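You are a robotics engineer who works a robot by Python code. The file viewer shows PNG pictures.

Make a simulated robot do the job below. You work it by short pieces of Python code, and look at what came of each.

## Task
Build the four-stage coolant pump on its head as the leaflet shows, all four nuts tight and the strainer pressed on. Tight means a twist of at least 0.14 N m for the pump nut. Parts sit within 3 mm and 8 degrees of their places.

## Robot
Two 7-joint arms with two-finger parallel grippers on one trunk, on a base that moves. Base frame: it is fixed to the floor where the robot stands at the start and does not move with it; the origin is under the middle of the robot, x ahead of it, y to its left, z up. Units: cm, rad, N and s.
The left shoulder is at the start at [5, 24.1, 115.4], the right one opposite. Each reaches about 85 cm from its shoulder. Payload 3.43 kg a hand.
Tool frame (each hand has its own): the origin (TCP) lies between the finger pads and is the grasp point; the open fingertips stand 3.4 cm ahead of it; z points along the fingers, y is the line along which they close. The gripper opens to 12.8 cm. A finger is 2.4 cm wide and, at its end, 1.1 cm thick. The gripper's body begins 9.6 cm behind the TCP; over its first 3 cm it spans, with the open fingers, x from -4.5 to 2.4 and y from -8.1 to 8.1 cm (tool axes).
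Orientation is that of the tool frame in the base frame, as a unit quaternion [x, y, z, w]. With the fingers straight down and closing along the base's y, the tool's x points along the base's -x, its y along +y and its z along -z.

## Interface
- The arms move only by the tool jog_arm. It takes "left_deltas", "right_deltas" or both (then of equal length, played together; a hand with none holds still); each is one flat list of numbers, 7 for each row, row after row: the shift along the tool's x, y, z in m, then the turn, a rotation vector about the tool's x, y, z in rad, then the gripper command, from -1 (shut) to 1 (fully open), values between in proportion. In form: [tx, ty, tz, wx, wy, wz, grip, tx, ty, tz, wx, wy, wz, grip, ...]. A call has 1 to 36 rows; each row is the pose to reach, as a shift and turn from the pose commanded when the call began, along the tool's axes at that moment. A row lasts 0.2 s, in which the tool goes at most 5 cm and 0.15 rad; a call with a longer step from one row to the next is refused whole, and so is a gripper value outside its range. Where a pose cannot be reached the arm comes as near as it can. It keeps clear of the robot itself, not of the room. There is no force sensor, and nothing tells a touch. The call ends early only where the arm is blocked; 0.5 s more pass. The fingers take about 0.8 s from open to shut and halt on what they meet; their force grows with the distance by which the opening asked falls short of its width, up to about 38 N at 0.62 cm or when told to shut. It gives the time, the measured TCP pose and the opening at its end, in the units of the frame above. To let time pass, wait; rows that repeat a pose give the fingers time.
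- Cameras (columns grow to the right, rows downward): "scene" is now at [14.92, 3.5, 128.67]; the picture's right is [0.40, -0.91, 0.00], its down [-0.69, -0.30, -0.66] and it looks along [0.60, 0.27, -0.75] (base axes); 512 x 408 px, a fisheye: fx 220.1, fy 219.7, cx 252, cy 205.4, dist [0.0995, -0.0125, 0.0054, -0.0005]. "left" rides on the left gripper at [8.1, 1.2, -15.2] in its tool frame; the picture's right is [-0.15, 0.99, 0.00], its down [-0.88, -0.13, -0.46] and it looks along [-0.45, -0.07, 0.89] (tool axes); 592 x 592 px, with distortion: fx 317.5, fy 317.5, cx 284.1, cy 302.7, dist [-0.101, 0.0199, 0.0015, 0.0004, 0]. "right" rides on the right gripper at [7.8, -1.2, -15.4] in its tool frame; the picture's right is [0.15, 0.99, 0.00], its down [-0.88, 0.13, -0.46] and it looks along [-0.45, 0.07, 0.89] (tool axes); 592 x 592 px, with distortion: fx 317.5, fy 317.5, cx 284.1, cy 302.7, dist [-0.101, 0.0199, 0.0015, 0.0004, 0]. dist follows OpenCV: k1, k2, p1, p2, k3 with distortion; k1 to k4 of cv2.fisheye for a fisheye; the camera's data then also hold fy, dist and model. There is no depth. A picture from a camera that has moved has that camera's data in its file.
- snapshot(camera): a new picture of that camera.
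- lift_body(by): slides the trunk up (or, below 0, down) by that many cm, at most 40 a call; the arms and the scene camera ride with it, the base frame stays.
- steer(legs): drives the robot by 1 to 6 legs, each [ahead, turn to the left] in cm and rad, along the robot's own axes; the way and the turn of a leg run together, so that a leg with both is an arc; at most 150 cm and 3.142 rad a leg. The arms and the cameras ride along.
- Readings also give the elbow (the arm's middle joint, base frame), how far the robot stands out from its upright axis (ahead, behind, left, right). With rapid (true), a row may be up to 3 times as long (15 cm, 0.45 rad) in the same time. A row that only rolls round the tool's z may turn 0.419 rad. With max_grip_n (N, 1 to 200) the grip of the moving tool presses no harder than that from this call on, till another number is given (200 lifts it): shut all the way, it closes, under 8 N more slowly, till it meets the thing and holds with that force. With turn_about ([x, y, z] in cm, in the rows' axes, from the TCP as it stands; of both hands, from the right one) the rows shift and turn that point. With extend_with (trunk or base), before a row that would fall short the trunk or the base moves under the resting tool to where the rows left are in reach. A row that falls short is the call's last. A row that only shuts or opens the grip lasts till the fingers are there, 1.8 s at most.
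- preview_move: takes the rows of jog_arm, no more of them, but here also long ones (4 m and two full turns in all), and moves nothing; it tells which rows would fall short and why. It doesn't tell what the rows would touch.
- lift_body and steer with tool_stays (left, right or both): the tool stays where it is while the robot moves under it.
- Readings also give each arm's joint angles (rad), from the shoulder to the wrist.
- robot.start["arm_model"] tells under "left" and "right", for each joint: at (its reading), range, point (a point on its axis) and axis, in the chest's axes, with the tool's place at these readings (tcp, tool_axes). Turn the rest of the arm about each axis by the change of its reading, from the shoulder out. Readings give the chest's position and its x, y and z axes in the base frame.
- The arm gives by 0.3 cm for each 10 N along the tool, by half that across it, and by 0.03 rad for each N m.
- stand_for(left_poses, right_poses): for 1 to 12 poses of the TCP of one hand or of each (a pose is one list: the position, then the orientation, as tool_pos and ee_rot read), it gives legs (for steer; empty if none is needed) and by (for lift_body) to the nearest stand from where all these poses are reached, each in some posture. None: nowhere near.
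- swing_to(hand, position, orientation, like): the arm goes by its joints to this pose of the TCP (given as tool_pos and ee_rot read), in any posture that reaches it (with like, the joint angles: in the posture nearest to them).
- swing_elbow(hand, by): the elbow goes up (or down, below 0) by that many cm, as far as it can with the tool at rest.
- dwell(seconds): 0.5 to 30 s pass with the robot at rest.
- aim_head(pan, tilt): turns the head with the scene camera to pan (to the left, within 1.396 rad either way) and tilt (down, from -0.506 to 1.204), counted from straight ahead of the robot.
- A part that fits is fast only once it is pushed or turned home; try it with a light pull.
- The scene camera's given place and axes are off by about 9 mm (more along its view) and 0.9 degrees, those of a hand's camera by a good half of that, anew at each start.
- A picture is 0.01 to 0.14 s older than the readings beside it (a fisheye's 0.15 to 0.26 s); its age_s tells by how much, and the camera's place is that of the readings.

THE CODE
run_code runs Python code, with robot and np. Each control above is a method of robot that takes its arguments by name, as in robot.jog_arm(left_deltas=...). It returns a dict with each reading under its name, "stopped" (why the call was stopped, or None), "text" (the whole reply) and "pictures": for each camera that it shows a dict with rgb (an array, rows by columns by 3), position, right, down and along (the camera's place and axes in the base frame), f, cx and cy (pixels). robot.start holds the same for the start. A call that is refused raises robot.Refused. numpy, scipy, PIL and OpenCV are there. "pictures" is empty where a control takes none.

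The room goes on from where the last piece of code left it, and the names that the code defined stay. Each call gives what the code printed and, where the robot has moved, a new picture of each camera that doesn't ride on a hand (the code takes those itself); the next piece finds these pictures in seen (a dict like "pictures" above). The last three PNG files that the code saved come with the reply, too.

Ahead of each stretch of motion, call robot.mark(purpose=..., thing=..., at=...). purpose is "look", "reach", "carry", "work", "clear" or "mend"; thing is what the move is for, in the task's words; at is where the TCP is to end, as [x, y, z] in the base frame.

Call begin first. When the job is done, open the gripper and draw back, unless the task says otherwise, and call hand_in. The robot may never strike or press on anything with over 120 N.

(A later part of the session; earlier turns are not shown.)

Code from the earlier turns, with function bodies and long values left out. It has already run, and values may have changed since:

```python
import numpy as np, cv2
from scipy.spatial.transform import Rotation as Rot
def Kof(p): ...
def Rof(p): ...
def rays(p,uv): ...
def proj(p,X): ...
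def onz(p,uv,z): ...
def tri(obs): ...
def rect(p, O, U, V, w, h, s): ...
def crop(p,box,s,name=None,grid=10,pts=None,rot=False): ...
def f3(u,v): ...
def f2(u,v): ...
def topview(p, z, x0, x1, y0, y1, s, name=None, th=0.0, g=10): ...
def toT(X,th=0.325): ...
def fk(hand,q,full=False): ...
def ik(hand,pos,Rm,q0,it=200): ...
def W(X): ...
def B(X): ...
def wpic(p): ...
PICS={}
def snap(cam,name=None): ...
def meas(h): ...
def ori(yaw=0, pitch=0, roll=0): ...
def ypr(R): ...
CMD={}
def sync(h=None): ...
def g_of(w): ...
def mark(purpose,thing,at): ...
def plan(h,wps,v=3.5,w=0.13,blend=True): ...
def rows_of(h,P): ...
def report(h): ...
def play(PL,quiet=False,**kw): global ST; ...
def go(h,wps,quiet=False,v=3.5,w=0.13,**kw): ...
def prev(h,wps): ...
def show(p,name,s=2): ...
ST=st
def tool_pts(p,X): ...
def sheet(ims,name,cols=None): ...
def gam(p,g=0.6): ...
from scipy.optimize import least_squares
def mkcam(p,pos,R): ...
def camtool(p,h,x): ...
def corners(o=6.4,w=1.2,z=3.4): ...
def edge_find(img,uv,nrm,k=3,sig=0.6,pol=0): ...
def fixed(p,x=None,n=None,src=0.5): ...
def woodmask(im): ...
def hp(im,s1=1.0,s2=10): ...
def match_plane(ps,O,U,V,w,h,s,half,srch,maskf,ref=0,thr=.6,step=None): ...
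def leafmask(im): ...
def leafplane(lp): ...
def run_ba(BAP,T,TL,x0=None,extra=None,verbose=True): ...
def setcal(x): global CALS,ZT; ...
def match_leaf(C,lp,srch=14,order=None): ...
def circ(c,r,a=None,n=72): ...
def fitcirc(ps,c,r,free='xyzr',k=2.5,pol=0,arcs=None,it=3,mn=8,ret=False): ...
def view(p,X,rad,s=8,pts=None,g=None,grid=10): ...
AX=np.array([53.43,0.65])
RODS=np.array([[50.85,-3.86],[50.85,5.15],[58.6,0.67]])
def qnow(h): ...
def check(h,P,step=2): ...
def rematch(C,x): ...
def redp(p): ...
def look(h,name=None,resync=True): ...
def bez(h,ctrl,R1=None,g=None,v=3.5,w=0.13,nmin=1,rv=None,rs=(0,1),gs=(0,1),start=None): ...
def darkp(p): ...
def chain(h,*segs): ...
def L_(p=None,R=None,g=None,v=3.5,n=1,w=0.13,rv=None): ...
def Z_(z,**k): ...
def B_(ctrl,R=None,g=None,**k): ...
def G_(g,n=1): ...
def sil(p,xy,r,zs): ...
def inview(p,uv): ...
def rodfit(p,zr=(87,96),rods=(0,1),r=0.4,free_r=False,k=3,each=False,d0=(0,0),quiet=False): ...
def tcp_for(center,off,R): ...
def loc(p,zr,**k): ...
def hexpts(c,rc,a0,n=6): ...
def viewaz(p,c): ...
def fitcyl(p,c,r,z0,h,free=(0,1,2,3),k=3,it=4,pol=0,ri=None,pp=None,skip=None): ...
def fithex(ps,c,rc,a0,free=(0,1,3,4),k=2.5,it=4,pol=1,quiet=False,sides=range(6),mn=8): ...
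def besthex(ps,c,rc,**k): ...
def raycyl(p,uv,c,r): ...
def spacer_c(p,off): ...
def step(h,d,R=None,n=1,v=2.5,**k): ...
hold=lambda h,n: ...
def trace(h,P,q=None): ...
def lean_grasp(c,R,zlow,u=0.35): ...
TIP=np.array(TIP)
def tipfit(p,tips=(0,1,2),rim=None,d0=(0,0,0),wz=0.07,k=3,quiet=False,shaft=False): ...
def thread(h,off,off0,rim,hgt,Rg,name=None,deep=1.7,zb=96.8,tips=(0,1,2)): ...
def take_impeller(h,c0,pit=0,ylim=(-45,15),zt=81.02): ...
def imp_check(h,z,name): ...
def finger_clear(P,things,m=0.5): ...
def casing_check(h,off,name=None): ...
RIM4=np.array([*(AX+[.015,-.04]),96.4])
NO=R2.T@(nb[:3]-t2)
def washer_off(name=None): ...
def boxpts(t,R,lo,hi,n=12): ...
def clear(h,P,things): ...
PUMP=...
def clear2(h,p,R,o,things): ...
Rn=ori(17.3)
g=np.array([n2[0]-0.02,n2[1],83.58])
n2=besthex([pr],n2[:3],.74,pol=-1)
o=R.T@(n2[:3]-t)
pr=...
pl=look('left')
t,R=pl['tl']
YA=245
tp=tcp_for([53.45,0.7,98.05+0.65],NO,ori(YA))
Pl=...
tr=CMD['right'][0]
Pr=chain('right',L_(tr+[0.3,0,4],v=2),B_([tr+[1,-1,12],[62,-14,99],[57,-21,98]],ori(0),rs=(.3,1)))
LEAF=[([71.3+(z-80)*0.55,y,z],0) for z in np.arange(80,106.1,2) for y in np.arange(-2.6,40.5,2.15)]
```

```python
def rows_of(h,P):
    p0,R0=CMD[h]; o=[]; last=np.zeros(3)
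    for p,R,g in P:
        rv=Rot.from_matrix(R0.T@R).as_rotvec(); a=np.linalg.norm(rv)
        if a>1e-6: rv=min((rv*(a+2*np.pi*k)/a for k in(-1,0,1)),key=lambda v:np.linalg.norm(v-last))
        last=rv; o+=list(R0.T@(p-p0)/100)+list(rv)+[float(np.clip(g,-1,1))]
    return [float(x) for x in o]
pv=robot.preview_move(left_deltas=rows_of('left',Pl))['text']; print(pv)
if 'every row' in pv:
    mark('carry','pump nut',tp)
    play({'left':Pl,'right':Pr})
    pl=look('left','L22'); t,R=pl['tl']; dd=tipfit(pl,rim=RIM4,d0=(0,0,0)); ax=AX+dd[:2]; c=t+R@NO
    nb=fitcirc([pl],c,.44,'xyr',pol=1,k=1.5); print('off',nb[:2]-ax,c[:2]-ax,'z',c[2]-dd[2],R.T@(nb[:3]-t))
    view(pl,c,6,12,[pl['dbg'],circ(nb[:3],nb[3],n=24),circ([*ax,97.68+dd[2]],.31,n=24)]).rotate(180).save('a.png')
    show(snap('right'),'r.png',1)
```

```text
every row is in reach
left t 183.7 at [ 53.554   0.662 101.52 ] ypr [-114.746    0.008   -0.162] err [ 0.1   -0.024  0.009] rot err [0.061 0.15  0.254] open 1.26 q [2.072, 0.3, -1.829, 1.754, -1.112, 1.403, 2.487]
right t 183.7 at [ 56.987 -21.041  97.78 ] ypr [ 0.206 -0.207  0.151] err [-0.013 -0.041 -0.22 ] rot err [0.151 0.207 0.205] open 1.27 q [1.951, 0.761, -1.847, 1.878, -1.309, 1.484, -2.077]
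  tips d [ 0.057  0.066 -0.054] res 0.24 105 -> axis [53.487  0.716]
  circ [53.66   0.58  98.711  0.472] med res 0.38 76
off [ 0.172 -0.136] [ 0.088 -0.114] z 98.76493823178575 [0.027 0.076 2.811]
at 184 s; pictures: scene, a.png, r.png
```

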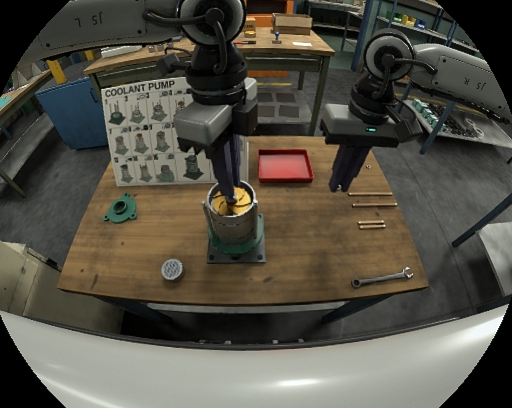

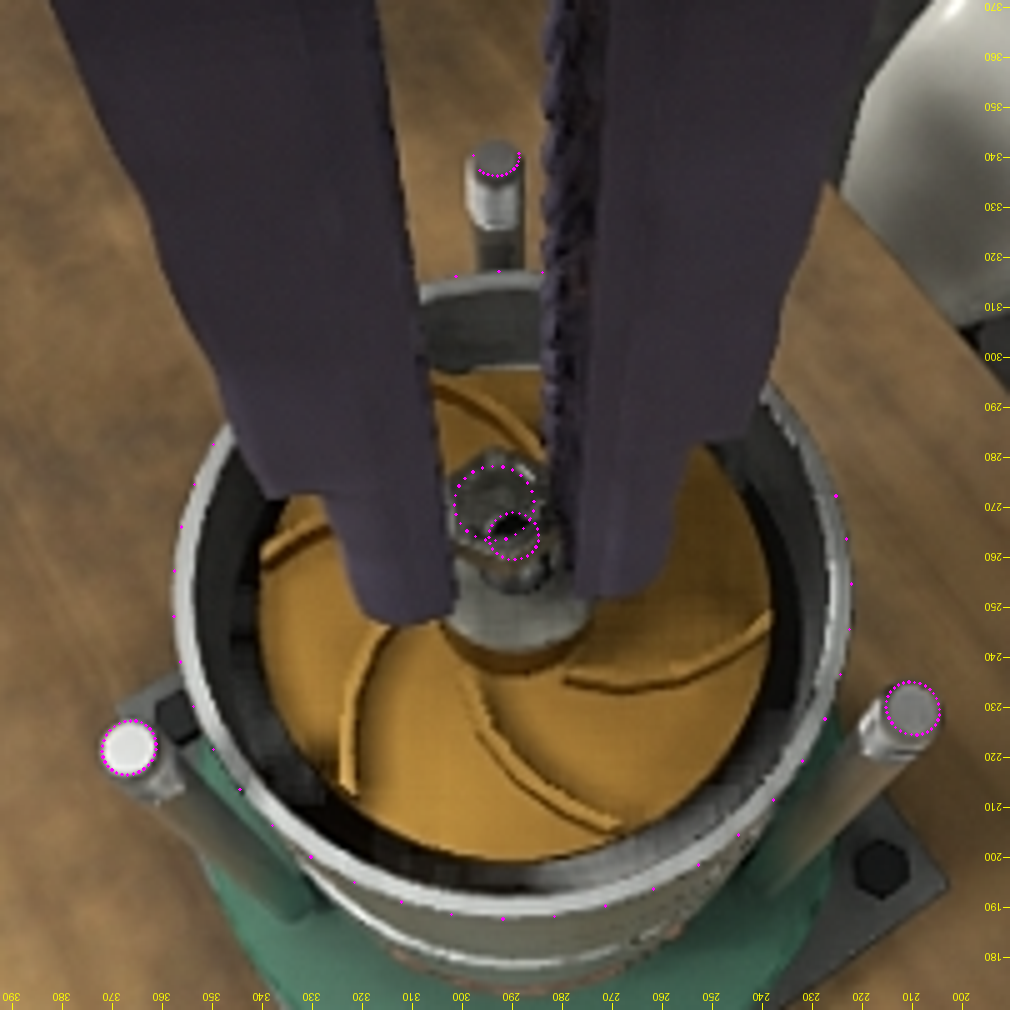

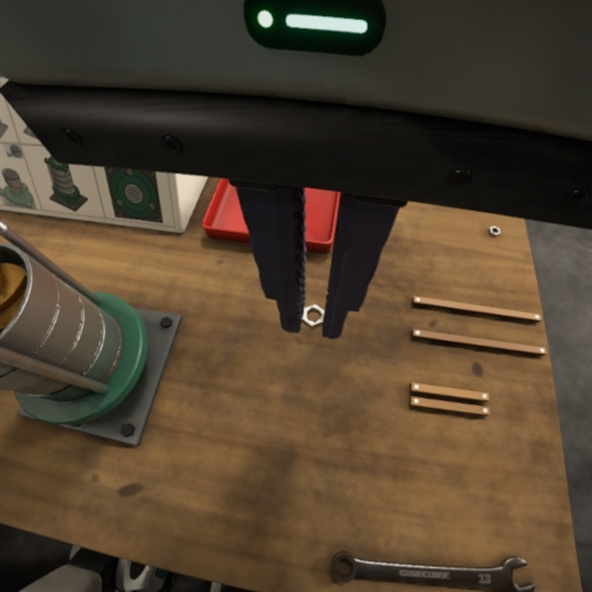

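```python
def pumpfit(p,d0=(0,0,0),zr=(94,97),tips=(0,1,2),rods=(0,1,2),quiet=False,skip=None):
    """pump offset from rod tips and rod outlines, leaving out what the fingers hide"""
    x=np.array(d0,float); a=np.arange(0,360,12.); zs=np.arange(zr[0],zr[1],.15); t,R=p['tl']; o=p['open']/2
    def hidden(X):
        c=R.T@(p['position']-t); Q=(X-t)@R; hid=np.zeros(len(X),bool)
        for s in np.linspace(.2,.98,40):
            q=c+(Q-c)*s; hid|=(abs(q[:,0])<1.35)&(abs(q[:,1])>o-.1)&(abs(q[:,1])<o+np.where(q[:,2]>.6,1.25,2.0))&(q[:,2]<3.5)
        return hid
    def pts(x,e=0): 
        return np.vstack([circ(TIP[i,:3]+x,.305,a+e*.5) for i in tips]+[b+[0,0,e*.02] for i in rods for b in sil(p,RODS[i]+x[:2],.385,zs)])
    nt=len(tips)*len(a); k=2.5
    for it in range(4):
        X=pts(x); uv=proj(p,X); tt=proj(p,pts(x,1))-uv; tt/=np.linalg.norm(tt,axis=1,keepdims=True); n=np.c_[-tt[:,1],tt[:,0]]
        e,m=edge_find(p['rgb'],uv,n,k); ok=(m>9)&inview(p,uv)&~hidden(X)
        dv=p['position']-X; s=(96.4-X[:,2])/dv[:,2]; Y=X+dv*s[:,None]; ok&=~((X[:,2]<96.5)&(np.linalg.norm(Y[:,:2]-AX-x[:2],axis=1)<4.7))
        w=np.where(np.arange(len(X))<nt,1,.7)
        s=least_squares(lambda y:np.r_[(((proj(p,pts(y))-e)*n).sum(1)*w)[ok],y[2]/.07*.6],x,loss='cauchy',f_scale=.35); x=s.x; k=max(1.2,k*.65)
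    if not quiet: print('  pump d',x,'res',round(float(np.median(abs(s.fun))),2),ok.sum())
    p['dbg']=pts(x)[ok]; return x
dd=pumpfit(pl); print(tipfit(pl))
def nut_off(h,NO,tgt,name=None,**k):
    p=look(h,name); t,R=p['tl']; dd=pumpfit(p,**k); c=t+R@NO-dd; o=c[:2]-tgt[:2]; print('nut off',o,'bottom over tip',round(c[2]-.65-tgt[2],2)); return p,o,c[2]-.65-tgt[2],dd
SH=np.array([*AX,97.68])
pl,o,gap,dd=nut_off('left',NO,SH)
for k in range(3):
    step('left',[-o[0]*.85,-o[1]*.85,min(0,0.22-gap)],ori(YA),quiet=True)
    pl,o,gap,dd=nut_off('left',NO,SH)
    if np.hypot(*o)<.06: break
t,R=pl['tl']; c=t+R@NO
view(pl,c,2.5,10,[hexpts(c,.74,ypr(R)[0]),circ(SH+dd,.31,n=24)],g=.6).rotate(180).save('a.png')
```

```text
pump d [ 0.075  0.078 -0.056] res 0.16 180
  tips d [ 0.061  0.083 -0.016] res 0.2 72 -> axis [53.491  0.733]
[ 0.061  0.083 -0.016]
  pump d [ 0.074  0.077 -0.058] res 0.16 180
nut off [ 0.071 -0.125] bottom over tip 0.44
  pump d [ 0.042 -0.025  0.077] res 0.17 184
nut off [ 0.08  -0.003] bottom over tip 0.22
  pump d [ 0.018  0.095 -0.063] res 0.22 181
nut off [-0.016  0.101] bottom over tip 0.2
  pump d [-0.013  0.083 -0.05 ] res 0.17 182
nut off [-0.01  -0.001] bottom over tip 0.19
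at 185 s; pictures: scene, a.png
```

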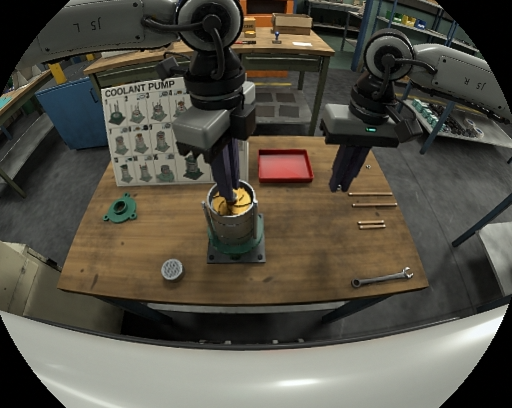

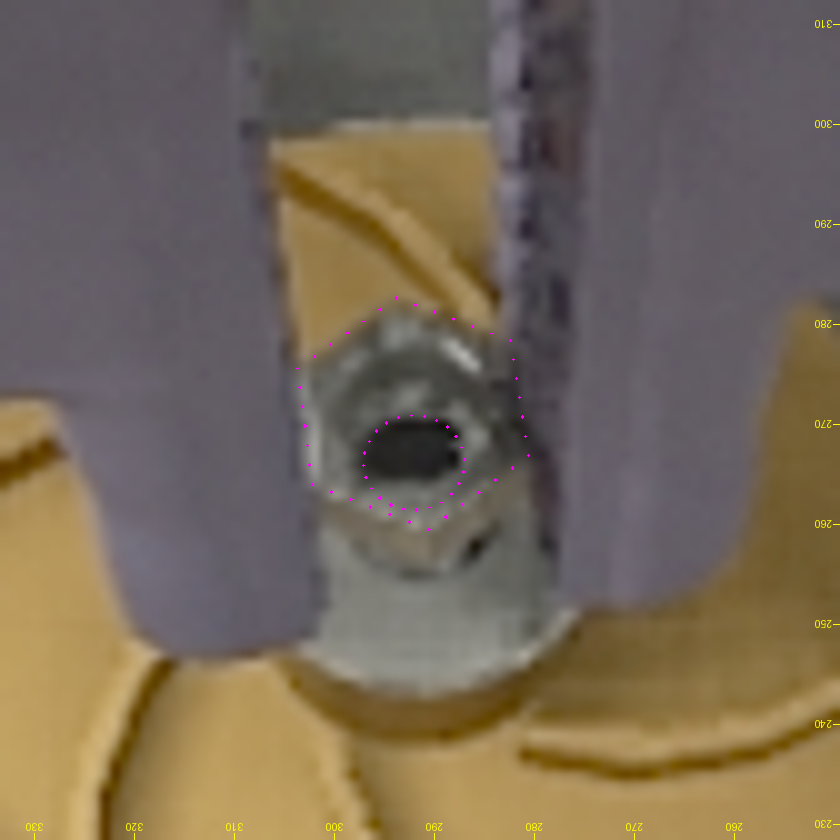

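```python
mark('work','pump nut',CMD['left'][0]-[0,0,.45])
step('left',[0,0,-0.45],n=2)
keep=(CMD['left'][0].copy(),CMD['left'][1].copy())
pl,o,gap,dd=nut_off('left',NO,SH,'L23'); CMD['left']=keep
t,R=pl['tl']; c=t+R@NO
view(pl,c,2.5,10,[hexpts(c,.74,ypr(R)[0]),circ(SH+dd,.31,n=24)],g=.6).rotate(180).save('a.png')
print(ST['text'])
```

```text
left t 185.7 at [ 53.688   0.743 100.91 ] ypr [-115.308    0.076    0.085] err [0.275 0.029 0.074] rot err [-0.193 -0.076  0.077] open 1.26 q [2.061, 0.305, -1.836, 1.766, -1.126, 1.389, 2.485]
  pump d [0.144 0.081 0.015] res 0.18 182
nut off [ 0.02  -0.001] bottom over tip -0.21
t: 185.7
left_tool_pos: [50.55, 18.1, 100.91]
left_ee_rot: [0.746, 0.667, 0.0, 0.001]
left_opening: 1.26
left_joint angles: [2.061, 0.305, -1.836, 1.766, -1.126, 1.389, 2.485]
left_elbow: [33.39, 42.33, 129.21]
right_tool_pos: [60.73, -1.44, 97.79]
right_ee_rot: [-0.166, 0.986, 0.001, -0.002]
right_opening: 1.27
right_joint angles: [1.951, 0.761, -1.847, 1.878, -1.309, 1.484, -2.077]
right_elbow: [53.53, -30.67, 123.63]
left joints allow a turn about the tool's z of: [5.585, -1.047]
trunk travel left (down, up): [-32.5, 7.6]
robot x, y, heading: [13.26, 2.16, 0.33]
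stands out: [48.0, 28.0, 37.4, 50.8]
chest position: [13.75, 2.3, 115.31]
chest axes: [[0.9459, 0.3244, 0.0], [-0.3244, 0.9459, 0.0], [0.0, 0.0, 1.0]]
head pan, tilt: [0.002, 0.948]
at 186 s; pictures: scene, a.png
```

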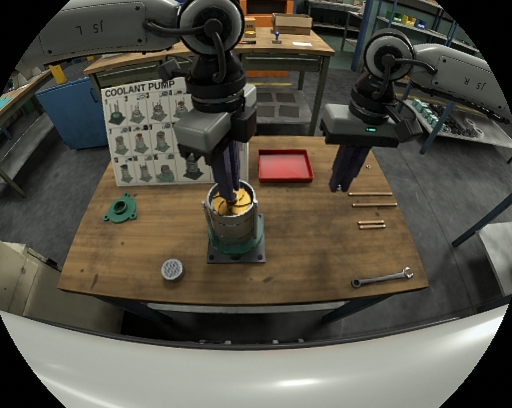

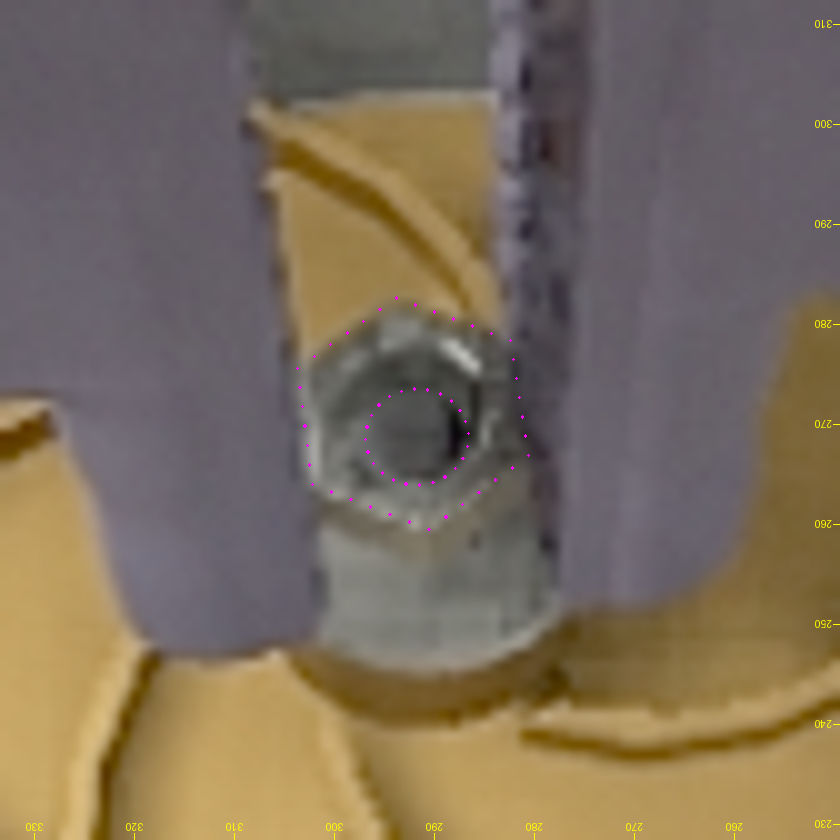

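```python
def roll_rows(st,deg,dz=0,g=None,w=0.405):
    n=int(np.ceil(abs(np.radians(deg))/w)); g=st[2] if g is None else g
    return [(st[0]+st[1][:,2]*dz*i/n,st[1]@Rot.from_rotvec([0,0,np.radians(deg)*i/n]).as_matrix(),g) for i in range(1,n+1)]
def T_(deg,dz=0,g=None,w=0.405): return lambda st:roll_rows(st,deg,dz,g,w)
try:
    play({'left':chain('left',T_(300,0.2))})
except robot.Refused as e:
    print('refused',e)
    play({'left':chain('left',Z_(CMD['left'][0][2]-0.15),T_(300))})
keep=(CMD['left'][0].copy(),CMD['left'][1].copy())
pl,o,gap,dd=nut_off('left',NO,SH,'L24'); CMD['left']=keep
t,R=pl['tl']; c=t+R@NO
view(pl,c,2.5,10,[hexpts(c,.74,ypr(R)[0]),circ(SH+dd,.31,n=24)],g=.8).rotate(180).save('a.png')
```

```text
left t 188.8 at [ 53.507   0.71  100.76 ] ypr [-55.271   0.11    0.398] err [ 0.095 -0.004  0.124] rot err [ 0.048 -0.422  0.115] open 1.26 q [1.681, 0.321, -1.415, 1.773, -1.433, 1.737, -2.639]
  pump d [ 0.055  0.026 -0.028] res 0.15 136
nut off [-0.022 -0.029] bottom over tip -0.38
at 189 s; pictures: scene, a.png
```

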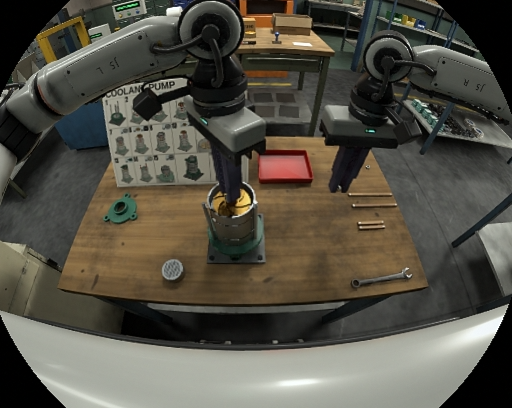

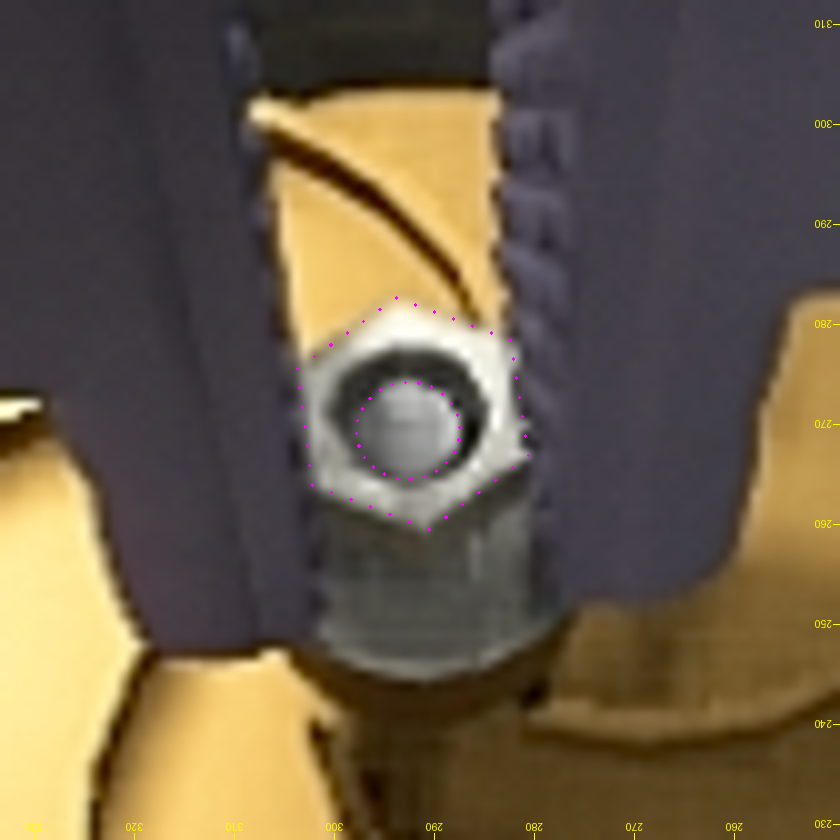

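```python
def nut_state(h,tgt,zguess,name=None,aguess=None,tips=(0,1,2),rods=(0,1,2),zr=(94,97)):
    keep=(CMD[h][0].copy(),CMD[h][1].copy())
    p=look(h,name,False); t,R=p['tl']; dd=pumpfit(p,quiet=True,tips=tips,rods=rods,zr=zr,d0=(.05,.04,0)); c=np.array([tgt[0],tgt[1],zguess])+dd
    r=[fithex([p],c,.735,ypr(R)[0]+a,free=(0,1,4),pol=-1,quiet=True,k=2) for a in ((0,20,40) if aguess is None else (aguess,))]
    hx,res=min(r,key=lambda a:a[1])
    tp_=fitcirc([p],tgt+dd,.31,'xy',pol=-1,k=1.2,ret=True)
    v=np.array([*(hx[:2]-p['position'][:2]),0]); L=np.linalg.norm(v); v/=L; k=(p['position'][2]-hx[2])/L
    z1=hx[2]+((hx[:2]-c[:2])@v[:2])*k-dd[2]; z2=hx[2]+((hx[:2]-tp_[:2])@v[:2])*k-dd[2]
    tcp=t-dd; rel=(hx[4]-ypr(R)[0]+30)%60-30
    print(f"nut top z by rods {z1:.2f} by tip {z2:.2f} | hex {hx[4]:.1f} rel {rel:.1f} res {res:.2f} | tips z {tcp[2]-3.4:.2f} tcp off {tcp[:2]-tgt[:2]} open {p['open']} yaw {ypr(R)[0]:.1f}")
    p['im']=view(p,c,2.2,7,[hexpts(hx[:3],.735,hx[4]),circ(tp_[:3],.31,n=16)],g=.8,grid=0).rotate(180)
    return p,z1,z2,rel,tcp
def cycle(h,deg=300,dz_back=0.0,dz=0.1,dxy=(0,0),N=10,back=None):
    back=deg if back is None else back
    def shift(st): return [(st[0]+[dxy[0],dxy[1],0],st[1],g_of(2.3))]
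    play({h:chain(h,G_(g_of(2.3)),(shift if np.hypot(*dxy)>0 else (lambda st:[st][:0] or [])) if False else T_(-back,dz_back),G_(g_of(0.4)),T_(deg,dz))},quiet=True,max_grip_n=N)
def cycle(h,deg=300,dz_back=0.0,dz=0.1,dxy=(0,0),N=10,back=None):
    back=deg if back is None else back
    P=chain(h,G_(g_of(2.3)),T_(-back,dz_back)); n=len(P)-1
    P=[P[0]]+[(p+np.array([dxy[0],dxy[1],0])*(i+1)/n,R,g) for i,(p,R,g) in enumerate(P[1:])]
    P+=[(P[-1][0],P[-1][1],g_of(0.4))]; P+=roll_rows(P[-1],deg,dz)
    play({h:P},quiet=True,max_grip_n=N)
ims=[]
p,z1,z2,rel,tcp=nut_state('left',SH,97.95); ims.append(p['im'])
cycle('left',300,dz_back=-0.17,dz=0.11)
p,z1,z2,rel,tcp=nut_state('left',SH,97.85); ims.append(p['im']); report('left')
sheet(ims,'a.png')
```

```text
nut top z by rods 97.97 by tip 97.96 | hex 6.8 rel 2.2 res 0.29 | tips z 97.36 tcp off [-0.016 -0.047] open 1.26 yaw -55.4
nut top z by rods 97.72 by tip 97.72 | hex 4.1 rel -0.3 res 0.42 | tips z 97.43 tcp off [0.007 0.001] open 1.27 yaw -55.6
left t 196.4 at [ 53.564   0.753 100.77 ] ypr [-55.379  -0.001  -0.362] err [0.152 0.04  0.074] rot err [-0.292  0.267  0.006] open 1.27 q [1.702, 0.328, -1.429, 1.766, -1.408, 1.723, -2.649]
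at 196 s; pictures: scene, a.png
```

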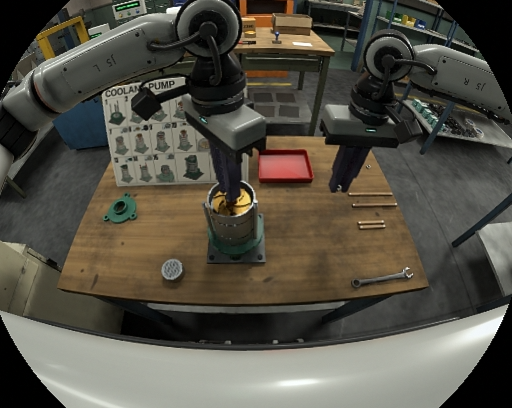

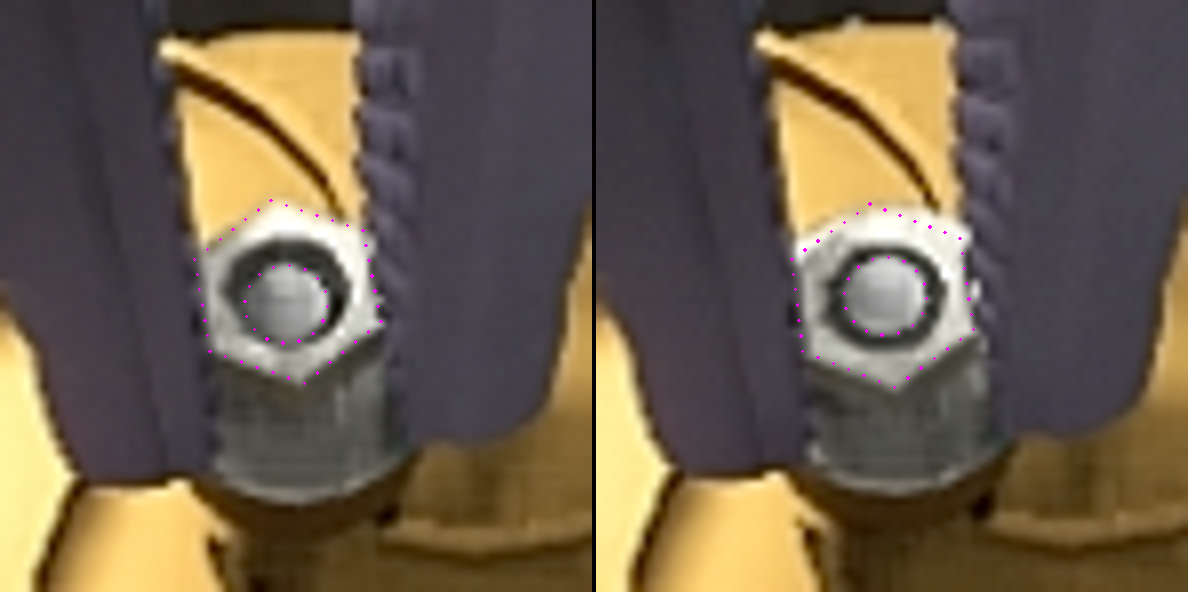

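```python
def nut_state(h,tgt,zguess,name=None,tips=(0,1,2),rods=(0,1,2),zr=(94,97),sides=None):
    p=look(h,name,False); t,R=p['tl']; dd=pumpfit(p,quiet=True,tips=tips,rods=rods,zr=zr,d0=(.05,.04,0)); c=np.array([tgt[0],tgt[1],zguess])+dd
    az=viewaz(p,c); best=None
    for a in (0,15,30,45):
        a0=ypr(R)[0]+a; sd=[i for i in range(6) if np.cos(np.radians(a0+30+60*i-az))<0.3]
        r=fithex([p],c,.735,a0,free=(0,1,4),pol=-1,quiet=True,k=2,sides=sd)
        if best is None or r[1]<best[1]: best=r
    hx,res=best
    v=np.array([*(hx[:2]-p['position'][:2]),0]); L=np.linalg.norm(v); v/=L; k=(p['position'][2]-hx[2])/L
    z1=hx[2]+((hx[:2]-c[:2])@v[:2])*k-dd[2]
    tcp=t-dd; rel=(hx[4]-ypr(R)[0]+30)%60-30
    print(f"nut top z {z1:.2f} | hex {hx[4]:.1f} rel {rel:.1f} res {res:.2f} | tips z {tcp[2]-3.4:.2f} tcp off {tcp[:2]-tgt[:2]} open {p['open']} yaw {ypr(R)[0]:.1f}")
    p['im']=view(p,c,2.2,7,[hexpts(hx[:3],.735,hx[4],3),circ(tgt+dd,.31,n=12)],g=.8,grid=0).rotate(180)
    return p,z1,rel,tcp
for n in ('L24',): pass
p,z1,rel,tcp=nut_state('left',SH,97.75); ims=[p['im']]
cycle('left',300,dz_back=0.16,dz=0.17)
p,z1,rel,tcp=nut_state('left',SH,97.55); ims.append(p['im']); report('left')
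sheet(ims,'a.png')
```

```text
nut top z 97.70 | hex 2.3 rel -2.1 res 0.20 | tips z 97.43 tcp off [0.009 0.001] open 1.27 yaw -55.6
nut top z 97.55 | hex 2.0 rel -2.7 res 0.18 | tips z 97.12 tcp off [ 0.015 -0.   ] open 1.27 yaw -55.3
left t 204.1 at [ 53.607   0.601 100.49 ] ypr [-55.379  -0.146  -0.289] err [ 0.195 -0.113  0.124] rot err [-0.132  0.289  0.006] open 1.27 q [1.691, 0.326, -1.426, 1.768, -1.419, 1.726, -2.646]
at 204 s; pictures: scene, a.png
```

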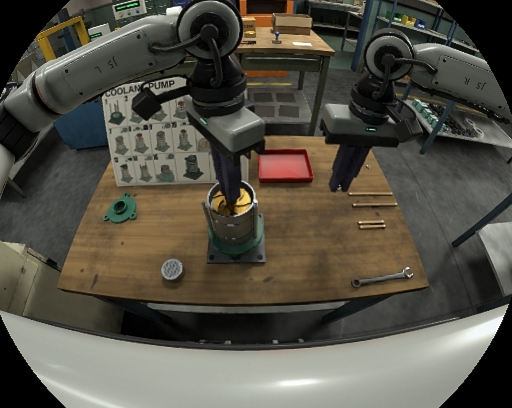

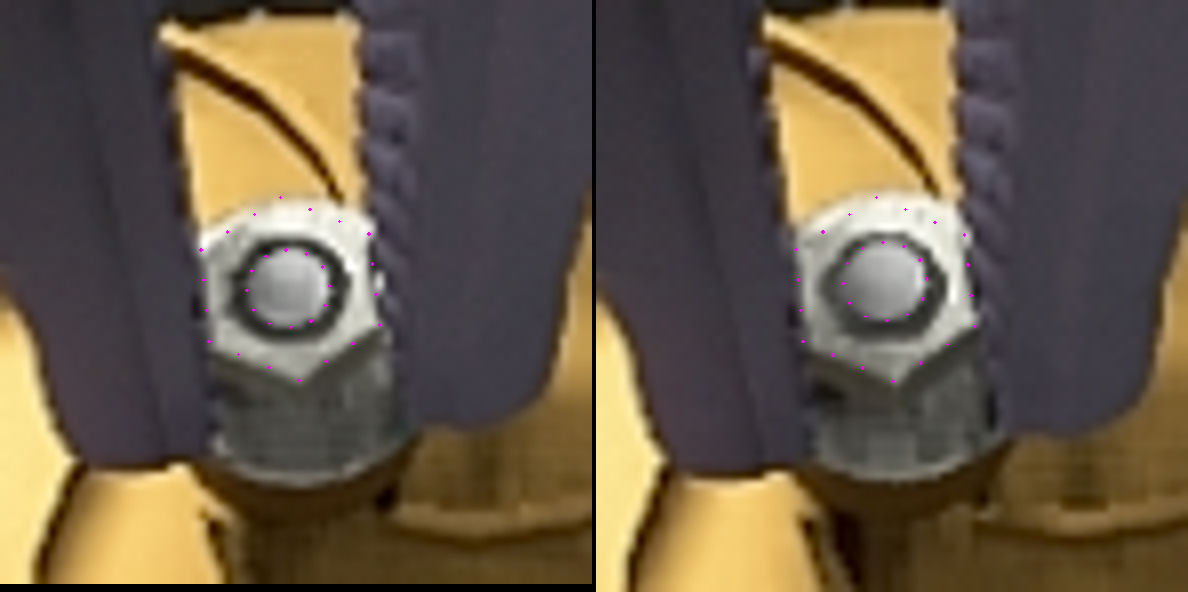

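```python
ims=[]
for k in range(2):
    cycle('left',300,dz_back=0.03,dz=0.13)
    p,z1,rel,tcp=nut_state('left',SH,z1-.13); ims.append(p['im']); report('left')
    if abs(rel)>6 or p['open']>1.32: break
sheet(ims,'a.png')
```

```text
nut top z 97.46 | hex 6.1 rel 1.8 res 0.18 | tips z 96.91 tcp off [-0.002  0.015] open 1.27 yaw -55.7
left t 212.0 at [ 53.593   0.775 100.31 ] ypr [-55.632   0.145  -0.073] err [0.181 0.061 0.104] rot err [-0.248 -0.054 -0.248] open 1.27 q [1.67, 0.328, -1.424, 1.777, -1.44, 1.723, -2.648]
nut top z 97.33 | hex 4.4 rel -0.1 res 0.13 | tips z 96.78 tcp off [ 0.015 -0.021] open 1.27 yaw -55.5
left t 219.6 at [ 53.485   0.707 100.28 ] ypr [-55.27    0.036  -0.109] err [ 0.073 -0.008  0.234] rot err [-0.179  0.037  0.115] open 1.27 q [1.669, 0.328, -1.419, 1.775, -1.44, 1.728, -2.644]
at 220 s; pictures: scene, a.png
```

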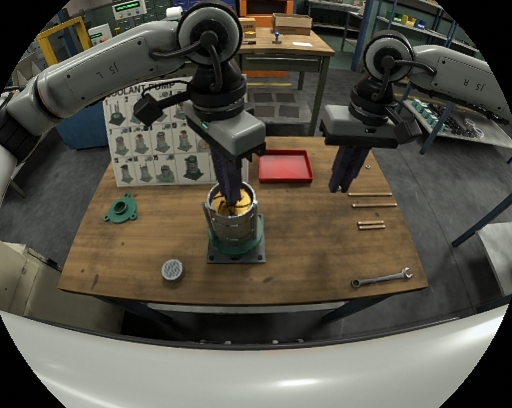

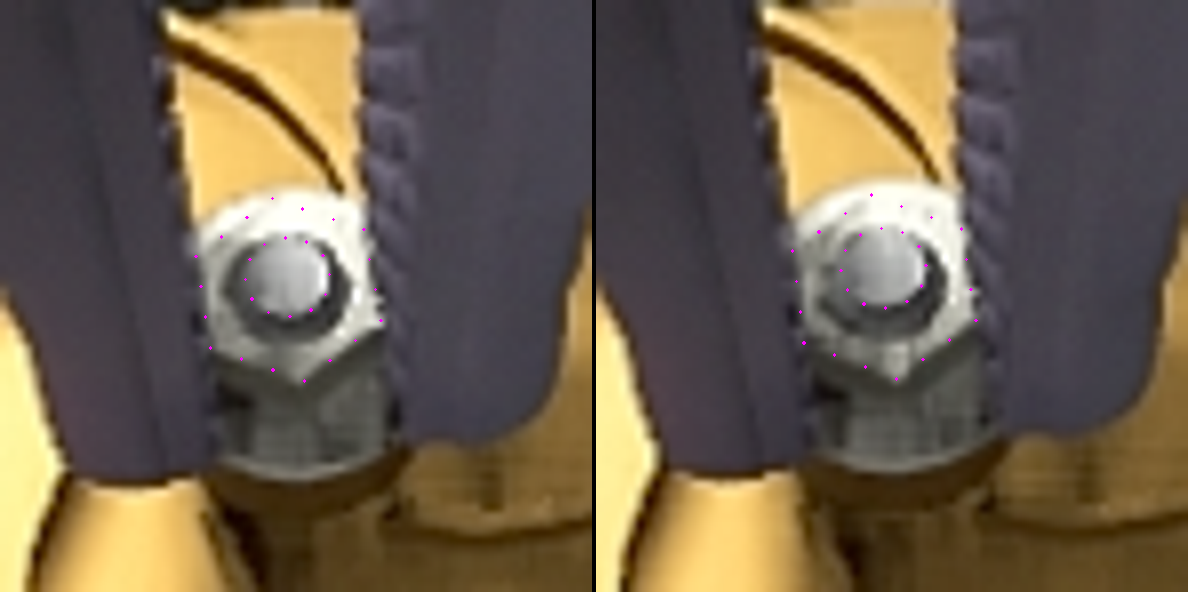

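```python
play({'left':chain('left',G_(g_of(2.3)),T_(-300,-0.08),G_(g_of(0.4)))},quiet=True,max_grip_n=30)
print('open',ST['left_opening'])
o0=ST['left_opening']; ims=[]
for k in range(6):
    play({'left':chain('left',T_(46,0.015))},quiet=True)
    pp,RR=meas('left'); print(k,'open',ST['left_opening'],'yaw lag',round(np.degrees(Rot.from_matrix(RR@CMD['left'][1].T).as_rotvec())[2],2),'q7',ST['left_joint angles'][6])
    p,z1,rel,tcp=nut_state('left',SH,97.27); ims.append(p['im'])
    if ST['left_opening']>o0+0.04: break
sheet(ims,'a.png',3)
```

```text
open 1.21
0 open 1.23 yaw lag 0.14 q7 1.733
nut top z 97.23 | hex 19.1 rel 0.4 res 0.05 | tips z 96.73 tcp off [-0.077 -0.018] open 1.23 yaw -161.3
1 open 1.23 yaw lag -0.13 q7 0.949
nut top z 97.06 | hex -27.1 rel 0.4 res 0.35 | tips z 96.79 tcp off [-0.036  0.021] open 1.23 yaw 152.5
2 open 1.23 yaw lag 0.12 q7 0.161
nut top z 97.29 | hex -13.3 rel -0.1 res 0.08 | tips z 96.75 tcp off [0.004 0.055] open 1.23 yaw 106.8
3 open 1.23 yaw lag 0.34 q7 -0.63
nut top z 97.34 | hex 0.4 rel -0.5 res 0.19 | tips z 96.75 tcp off [0.044 0.054] open 1.23 yaw 60.9
4 open 1.23 yaw lag 0.45 q7 -1.421
nut top z 97.28 | hex 18.8 rel 3.9 res 0.25 | tips z 96.70 tcp off [0.068 0.004] open 1.23 yaw 14.9
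5 open 1.27 yaw lag 0.54 q7 -2.217
nut top z 97.28 | hex -23.5 rel 7.5 res 0.22 | tips z 96.69 tcp off [ 0.084 -0.036] open 1.27 yaw -31.0
at 229 s; pictures: scene, a.png
```

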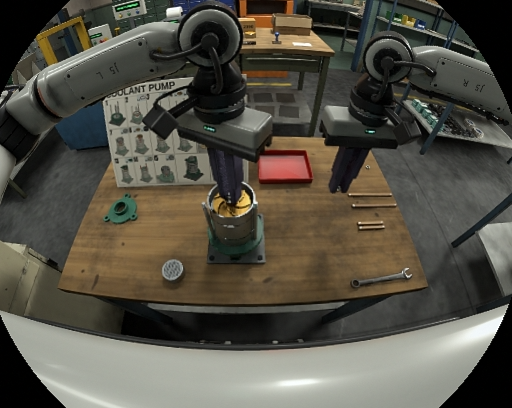

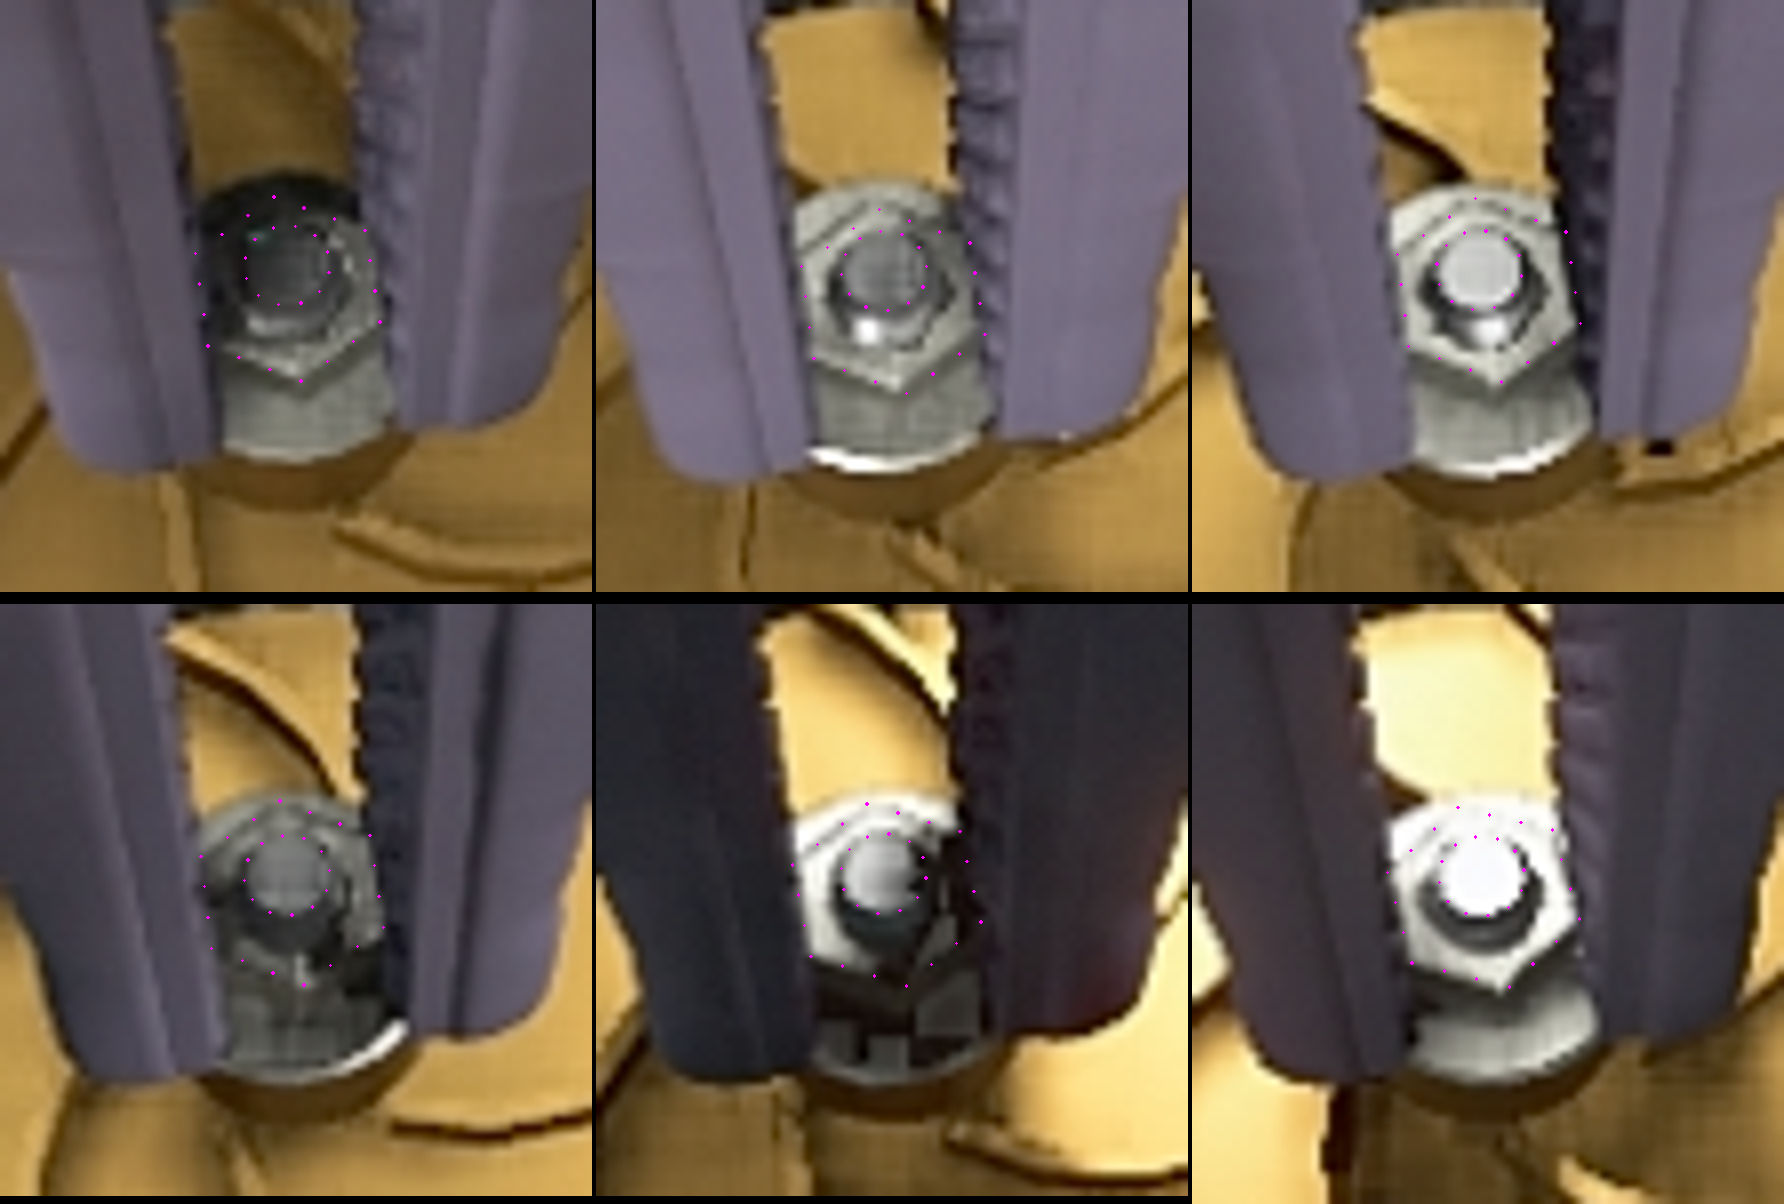

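```python
ims=[p['im']]
play({'left':chain('left',T_(12,0,w=.11))},quiet=True)
pp,RR=meas('left'); print('open',ST['left_opening'],'yaw lag',round(np.degrees(Rot.from_matrix(RR@CMD['left'][1].T).as_rotvec())[2],2))
p,z1,rel,tcp=nut_state('left',SH,97.27,'L25'); ims.append(p['im'])
sheet(ims,'a.png')
```

```text
open 1.34 yaw lag 0.46
nut top z 97.25 | hex -22.5 rel 20.6 res 0.22 | tips z 96.71 tcp off [ 0.027 -0.024] open 1.34 yaw -43.0
at 230 s; pictures: scene, a.png
```

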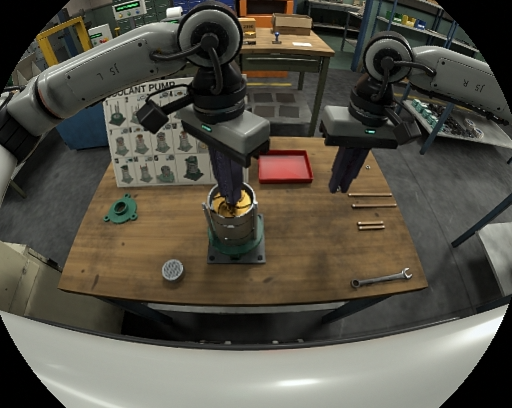

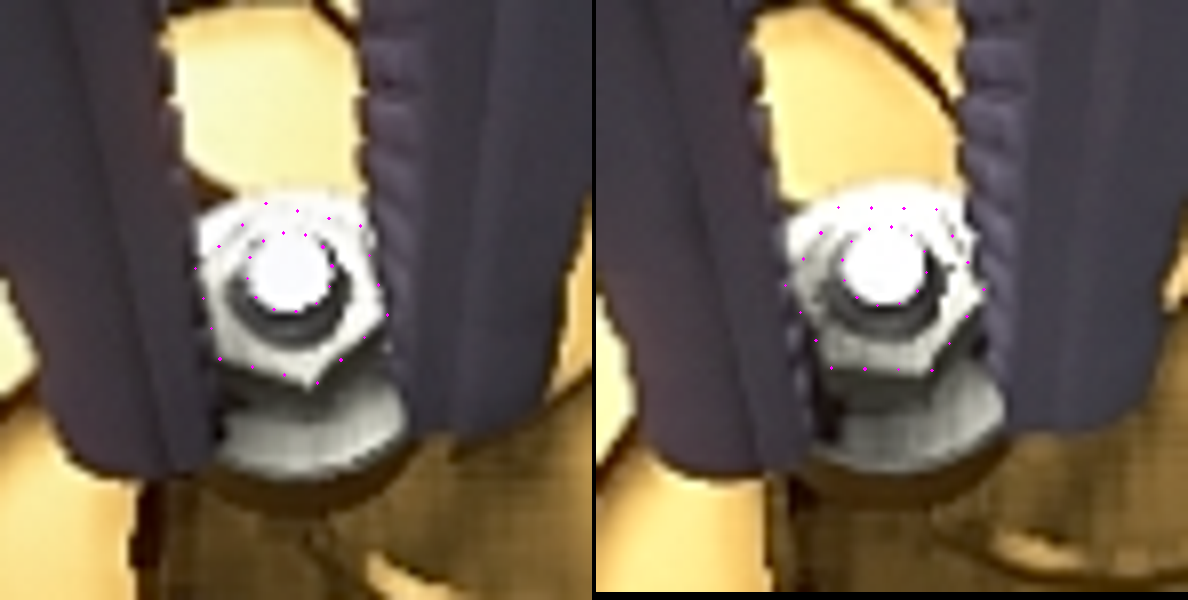

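```python
q7=ST['left_joint angles']; y1=ypr(meas('left')[1])[0]
mark('clear','pump nut',[53.5,0.7,102.5])
play({'left':chain('left',G_(g_of(2.6)))})
print(q7,y1)
p2=look('left','L26',False)
def imgrot(a,b,box=(150,150,430,250)):
    x0,y0,x1,y1=box; A=a['rgb'][y0:y1,x0:x1].astype(np.float32).mean(2); Bm=b['rgb'][y0:y1,x0:x1].astype(np.float32).mean(2)
    M=np.eye(2,3,dtype=np.float32); _,M=cv2.findTransformECC(A,Bm,M,cv2.MOTION_EUCLIDEAN); return np.degrees(np.arctan2(M[1,0],M[0,0])),M[:,2]
print('picture turned by',imgrot(p,p2))
qa,qb=fixed(PICS['L13']),fixed(PICS['L21'])
def r2(u,v): return (591-u/2+.25,591-v/2+.25)
ears=[tri([(qa,r2(*a)),(qb,r2(*b))]) for a,b in (((336,642),(849,848)),((477,835),(785,1161)),((206,884),(579,911)))]; print(ears)
bs,_=tri([(qa,r2(321,778)),(qb,r2(745,975))]); print(bs,_)
bo=fitcirc([qa,qb],bs,2.0,'xyzr',k=3); bi=fitcirc([qa,qb],bo[:3],1.72,'xyr',k=2,pol=1)
eh=[fitcirc([qa,qb],e[0],.5,'xyzr',k=2.5,pol=1) for e in ears]; eo=[fitcirc([qa,qb],e[:3],1.0,'r',k=2.5) for e in eh]
pl_=fitcirc([qa,qb],[bo[0],bo[1],80.5],4.45,'zr',k=3)
M=[circ(a[:3],a[3],n=36) for a in [bo,bi,pl_]+eh+eo]
sheet([view(q,[bo[0],bo[1],81],7,10,M,g=.8) for q in (qa,qb)],'a.png')
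```

```text
left t 231.0 at [ 53.63    0.668 100.08 ] ypr [-43.033   0.224   0.048] err [ 0.218 -0.047  0.044] rot err [-0.206 -0.228  0.352] open 2.63 q [1.672, 0.328, -1.428, 1.78, -1.442, 1.721, -2.426]
[1.67, 0.328, -1.428, 1.778, -1.442, 1.721, -2.426] -42.92091915798115
picture turned by (np.float32(0.0100512365), array([ 0.481, -0.176], dtype=float32))
[(array([67.596, 34.933, 80.391]), [0.0, 0.0]), (array([59.928, 29.919, 80.479]), [0.01, 0.01]), (array([59.393, 39.041, 80.587]), [0.0, 0.0])]
[62.187 34.641 81.884] [0.0, 0.0]
  circ [62.201 34.759 81.878  2.027] med res 0.39 180
  circ [62.309 34.63  81.878  1.883] med res 0.33 180
  circ [67.525 34.962 80.568  0.533] med res 0.17 180
  circ [59.931 29.958 80.483  0.518] med res 0.22 180
  circ [59.417 39.061 80.622  0.527] med res 0.19 180
  circ [67.525 34.962 80.568  1.022] med res 0.19 178
  circ [59.931 29.958 80.483  1.062] med res 0.3 147
  circ [59.417 39.061 80.622  1.031] med res 0.28 168
  circ [62.201 34.759 80.678  4.451] med res 0.91 145
at 231 s; pictures: scene, a.png
```

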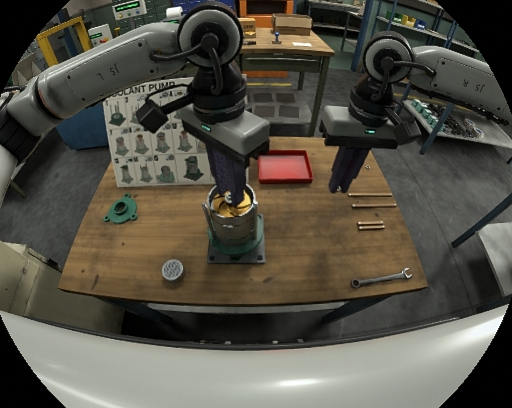

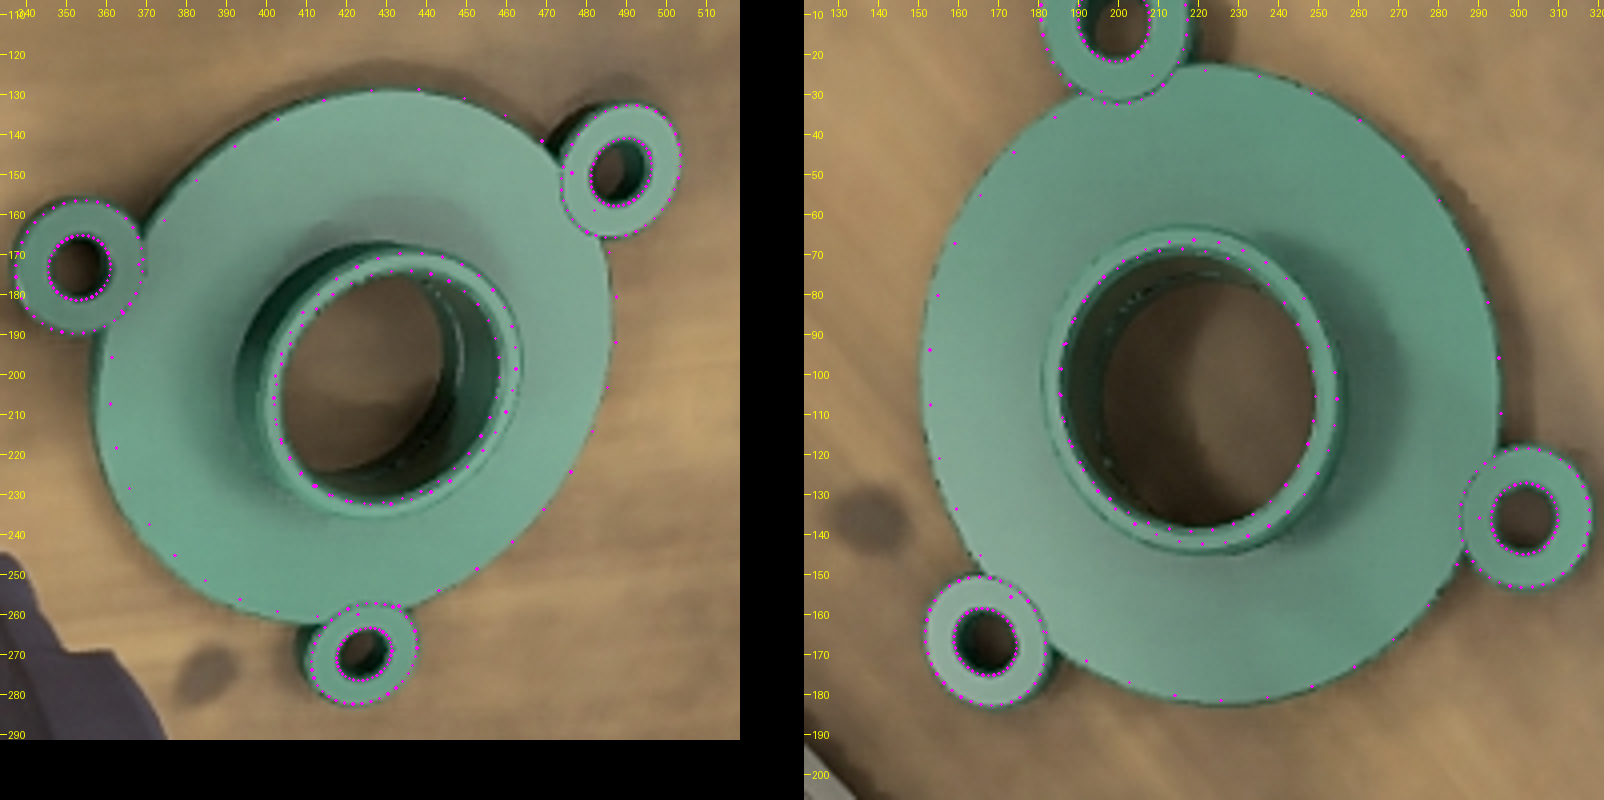

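```python
mark('work','pump nut',CMD['left'][0])
play({'left':chain('left',T_(-21,0,g=g_of(2.3)),G_(-1))},quiet=True,max_grip_n=200)
pa,z1,rel,tcp=nut_state('left',SH,97.25)
play({'left':chain('left',T_(20,0,w=.09))},quiet=True)
pb,z1,rel,tcp=nut_state('left',SH,97.25); q7=ST['left_joint angles']
mark('clear','pump nut',[53.5,0.7,102.5])
play({'left':chain('left',G_(g_of(2.8)))})
pc,z1,rel,tcp=nut_state('left',SH,97.25,'L27'); print(q7,imgrot(pb,pc))
sheet([pa['im'],pb['im'],pc['im']],'a.png')
```

```text
nut top z 97.20 | hex -20.2 rel 2.3 res 0.19 | tips z 96.69 tcp off [ 0.03  -0.004] open 1.22 yaw -22.5
nut top z 97.37 | hex 16.2 rel -1.9 res 0.18 | tips z 96.68 tcp off [ 0.041 -0.035] open 1.23 yaw -41.9
left t 233.4 at [ 53.589   0.639 100.05 ] ypr [-42.337   0.023  -0.112] err [ 0.177 -0.076  0.014] rot err [-0.186  0.027  0.048] open 2.82 q [1.679, 0.33, -1.436, 1.778, -1.436, 1.714, -2.416]
nut top z 97.25 | hex 20.2 rel 2.7 res 0.11 | tips z 96.68 tcp off [ 0.033 -0.022] open 2.82 yaw -42.4
[1.679, 0.33, -1.436, 1.778, -1.436, 1.714, -2.407] (np.float32(-0.3129403), array([-0.301,  0.829], dtype=float32))
at 233 s; pictures: scene, a.png
```

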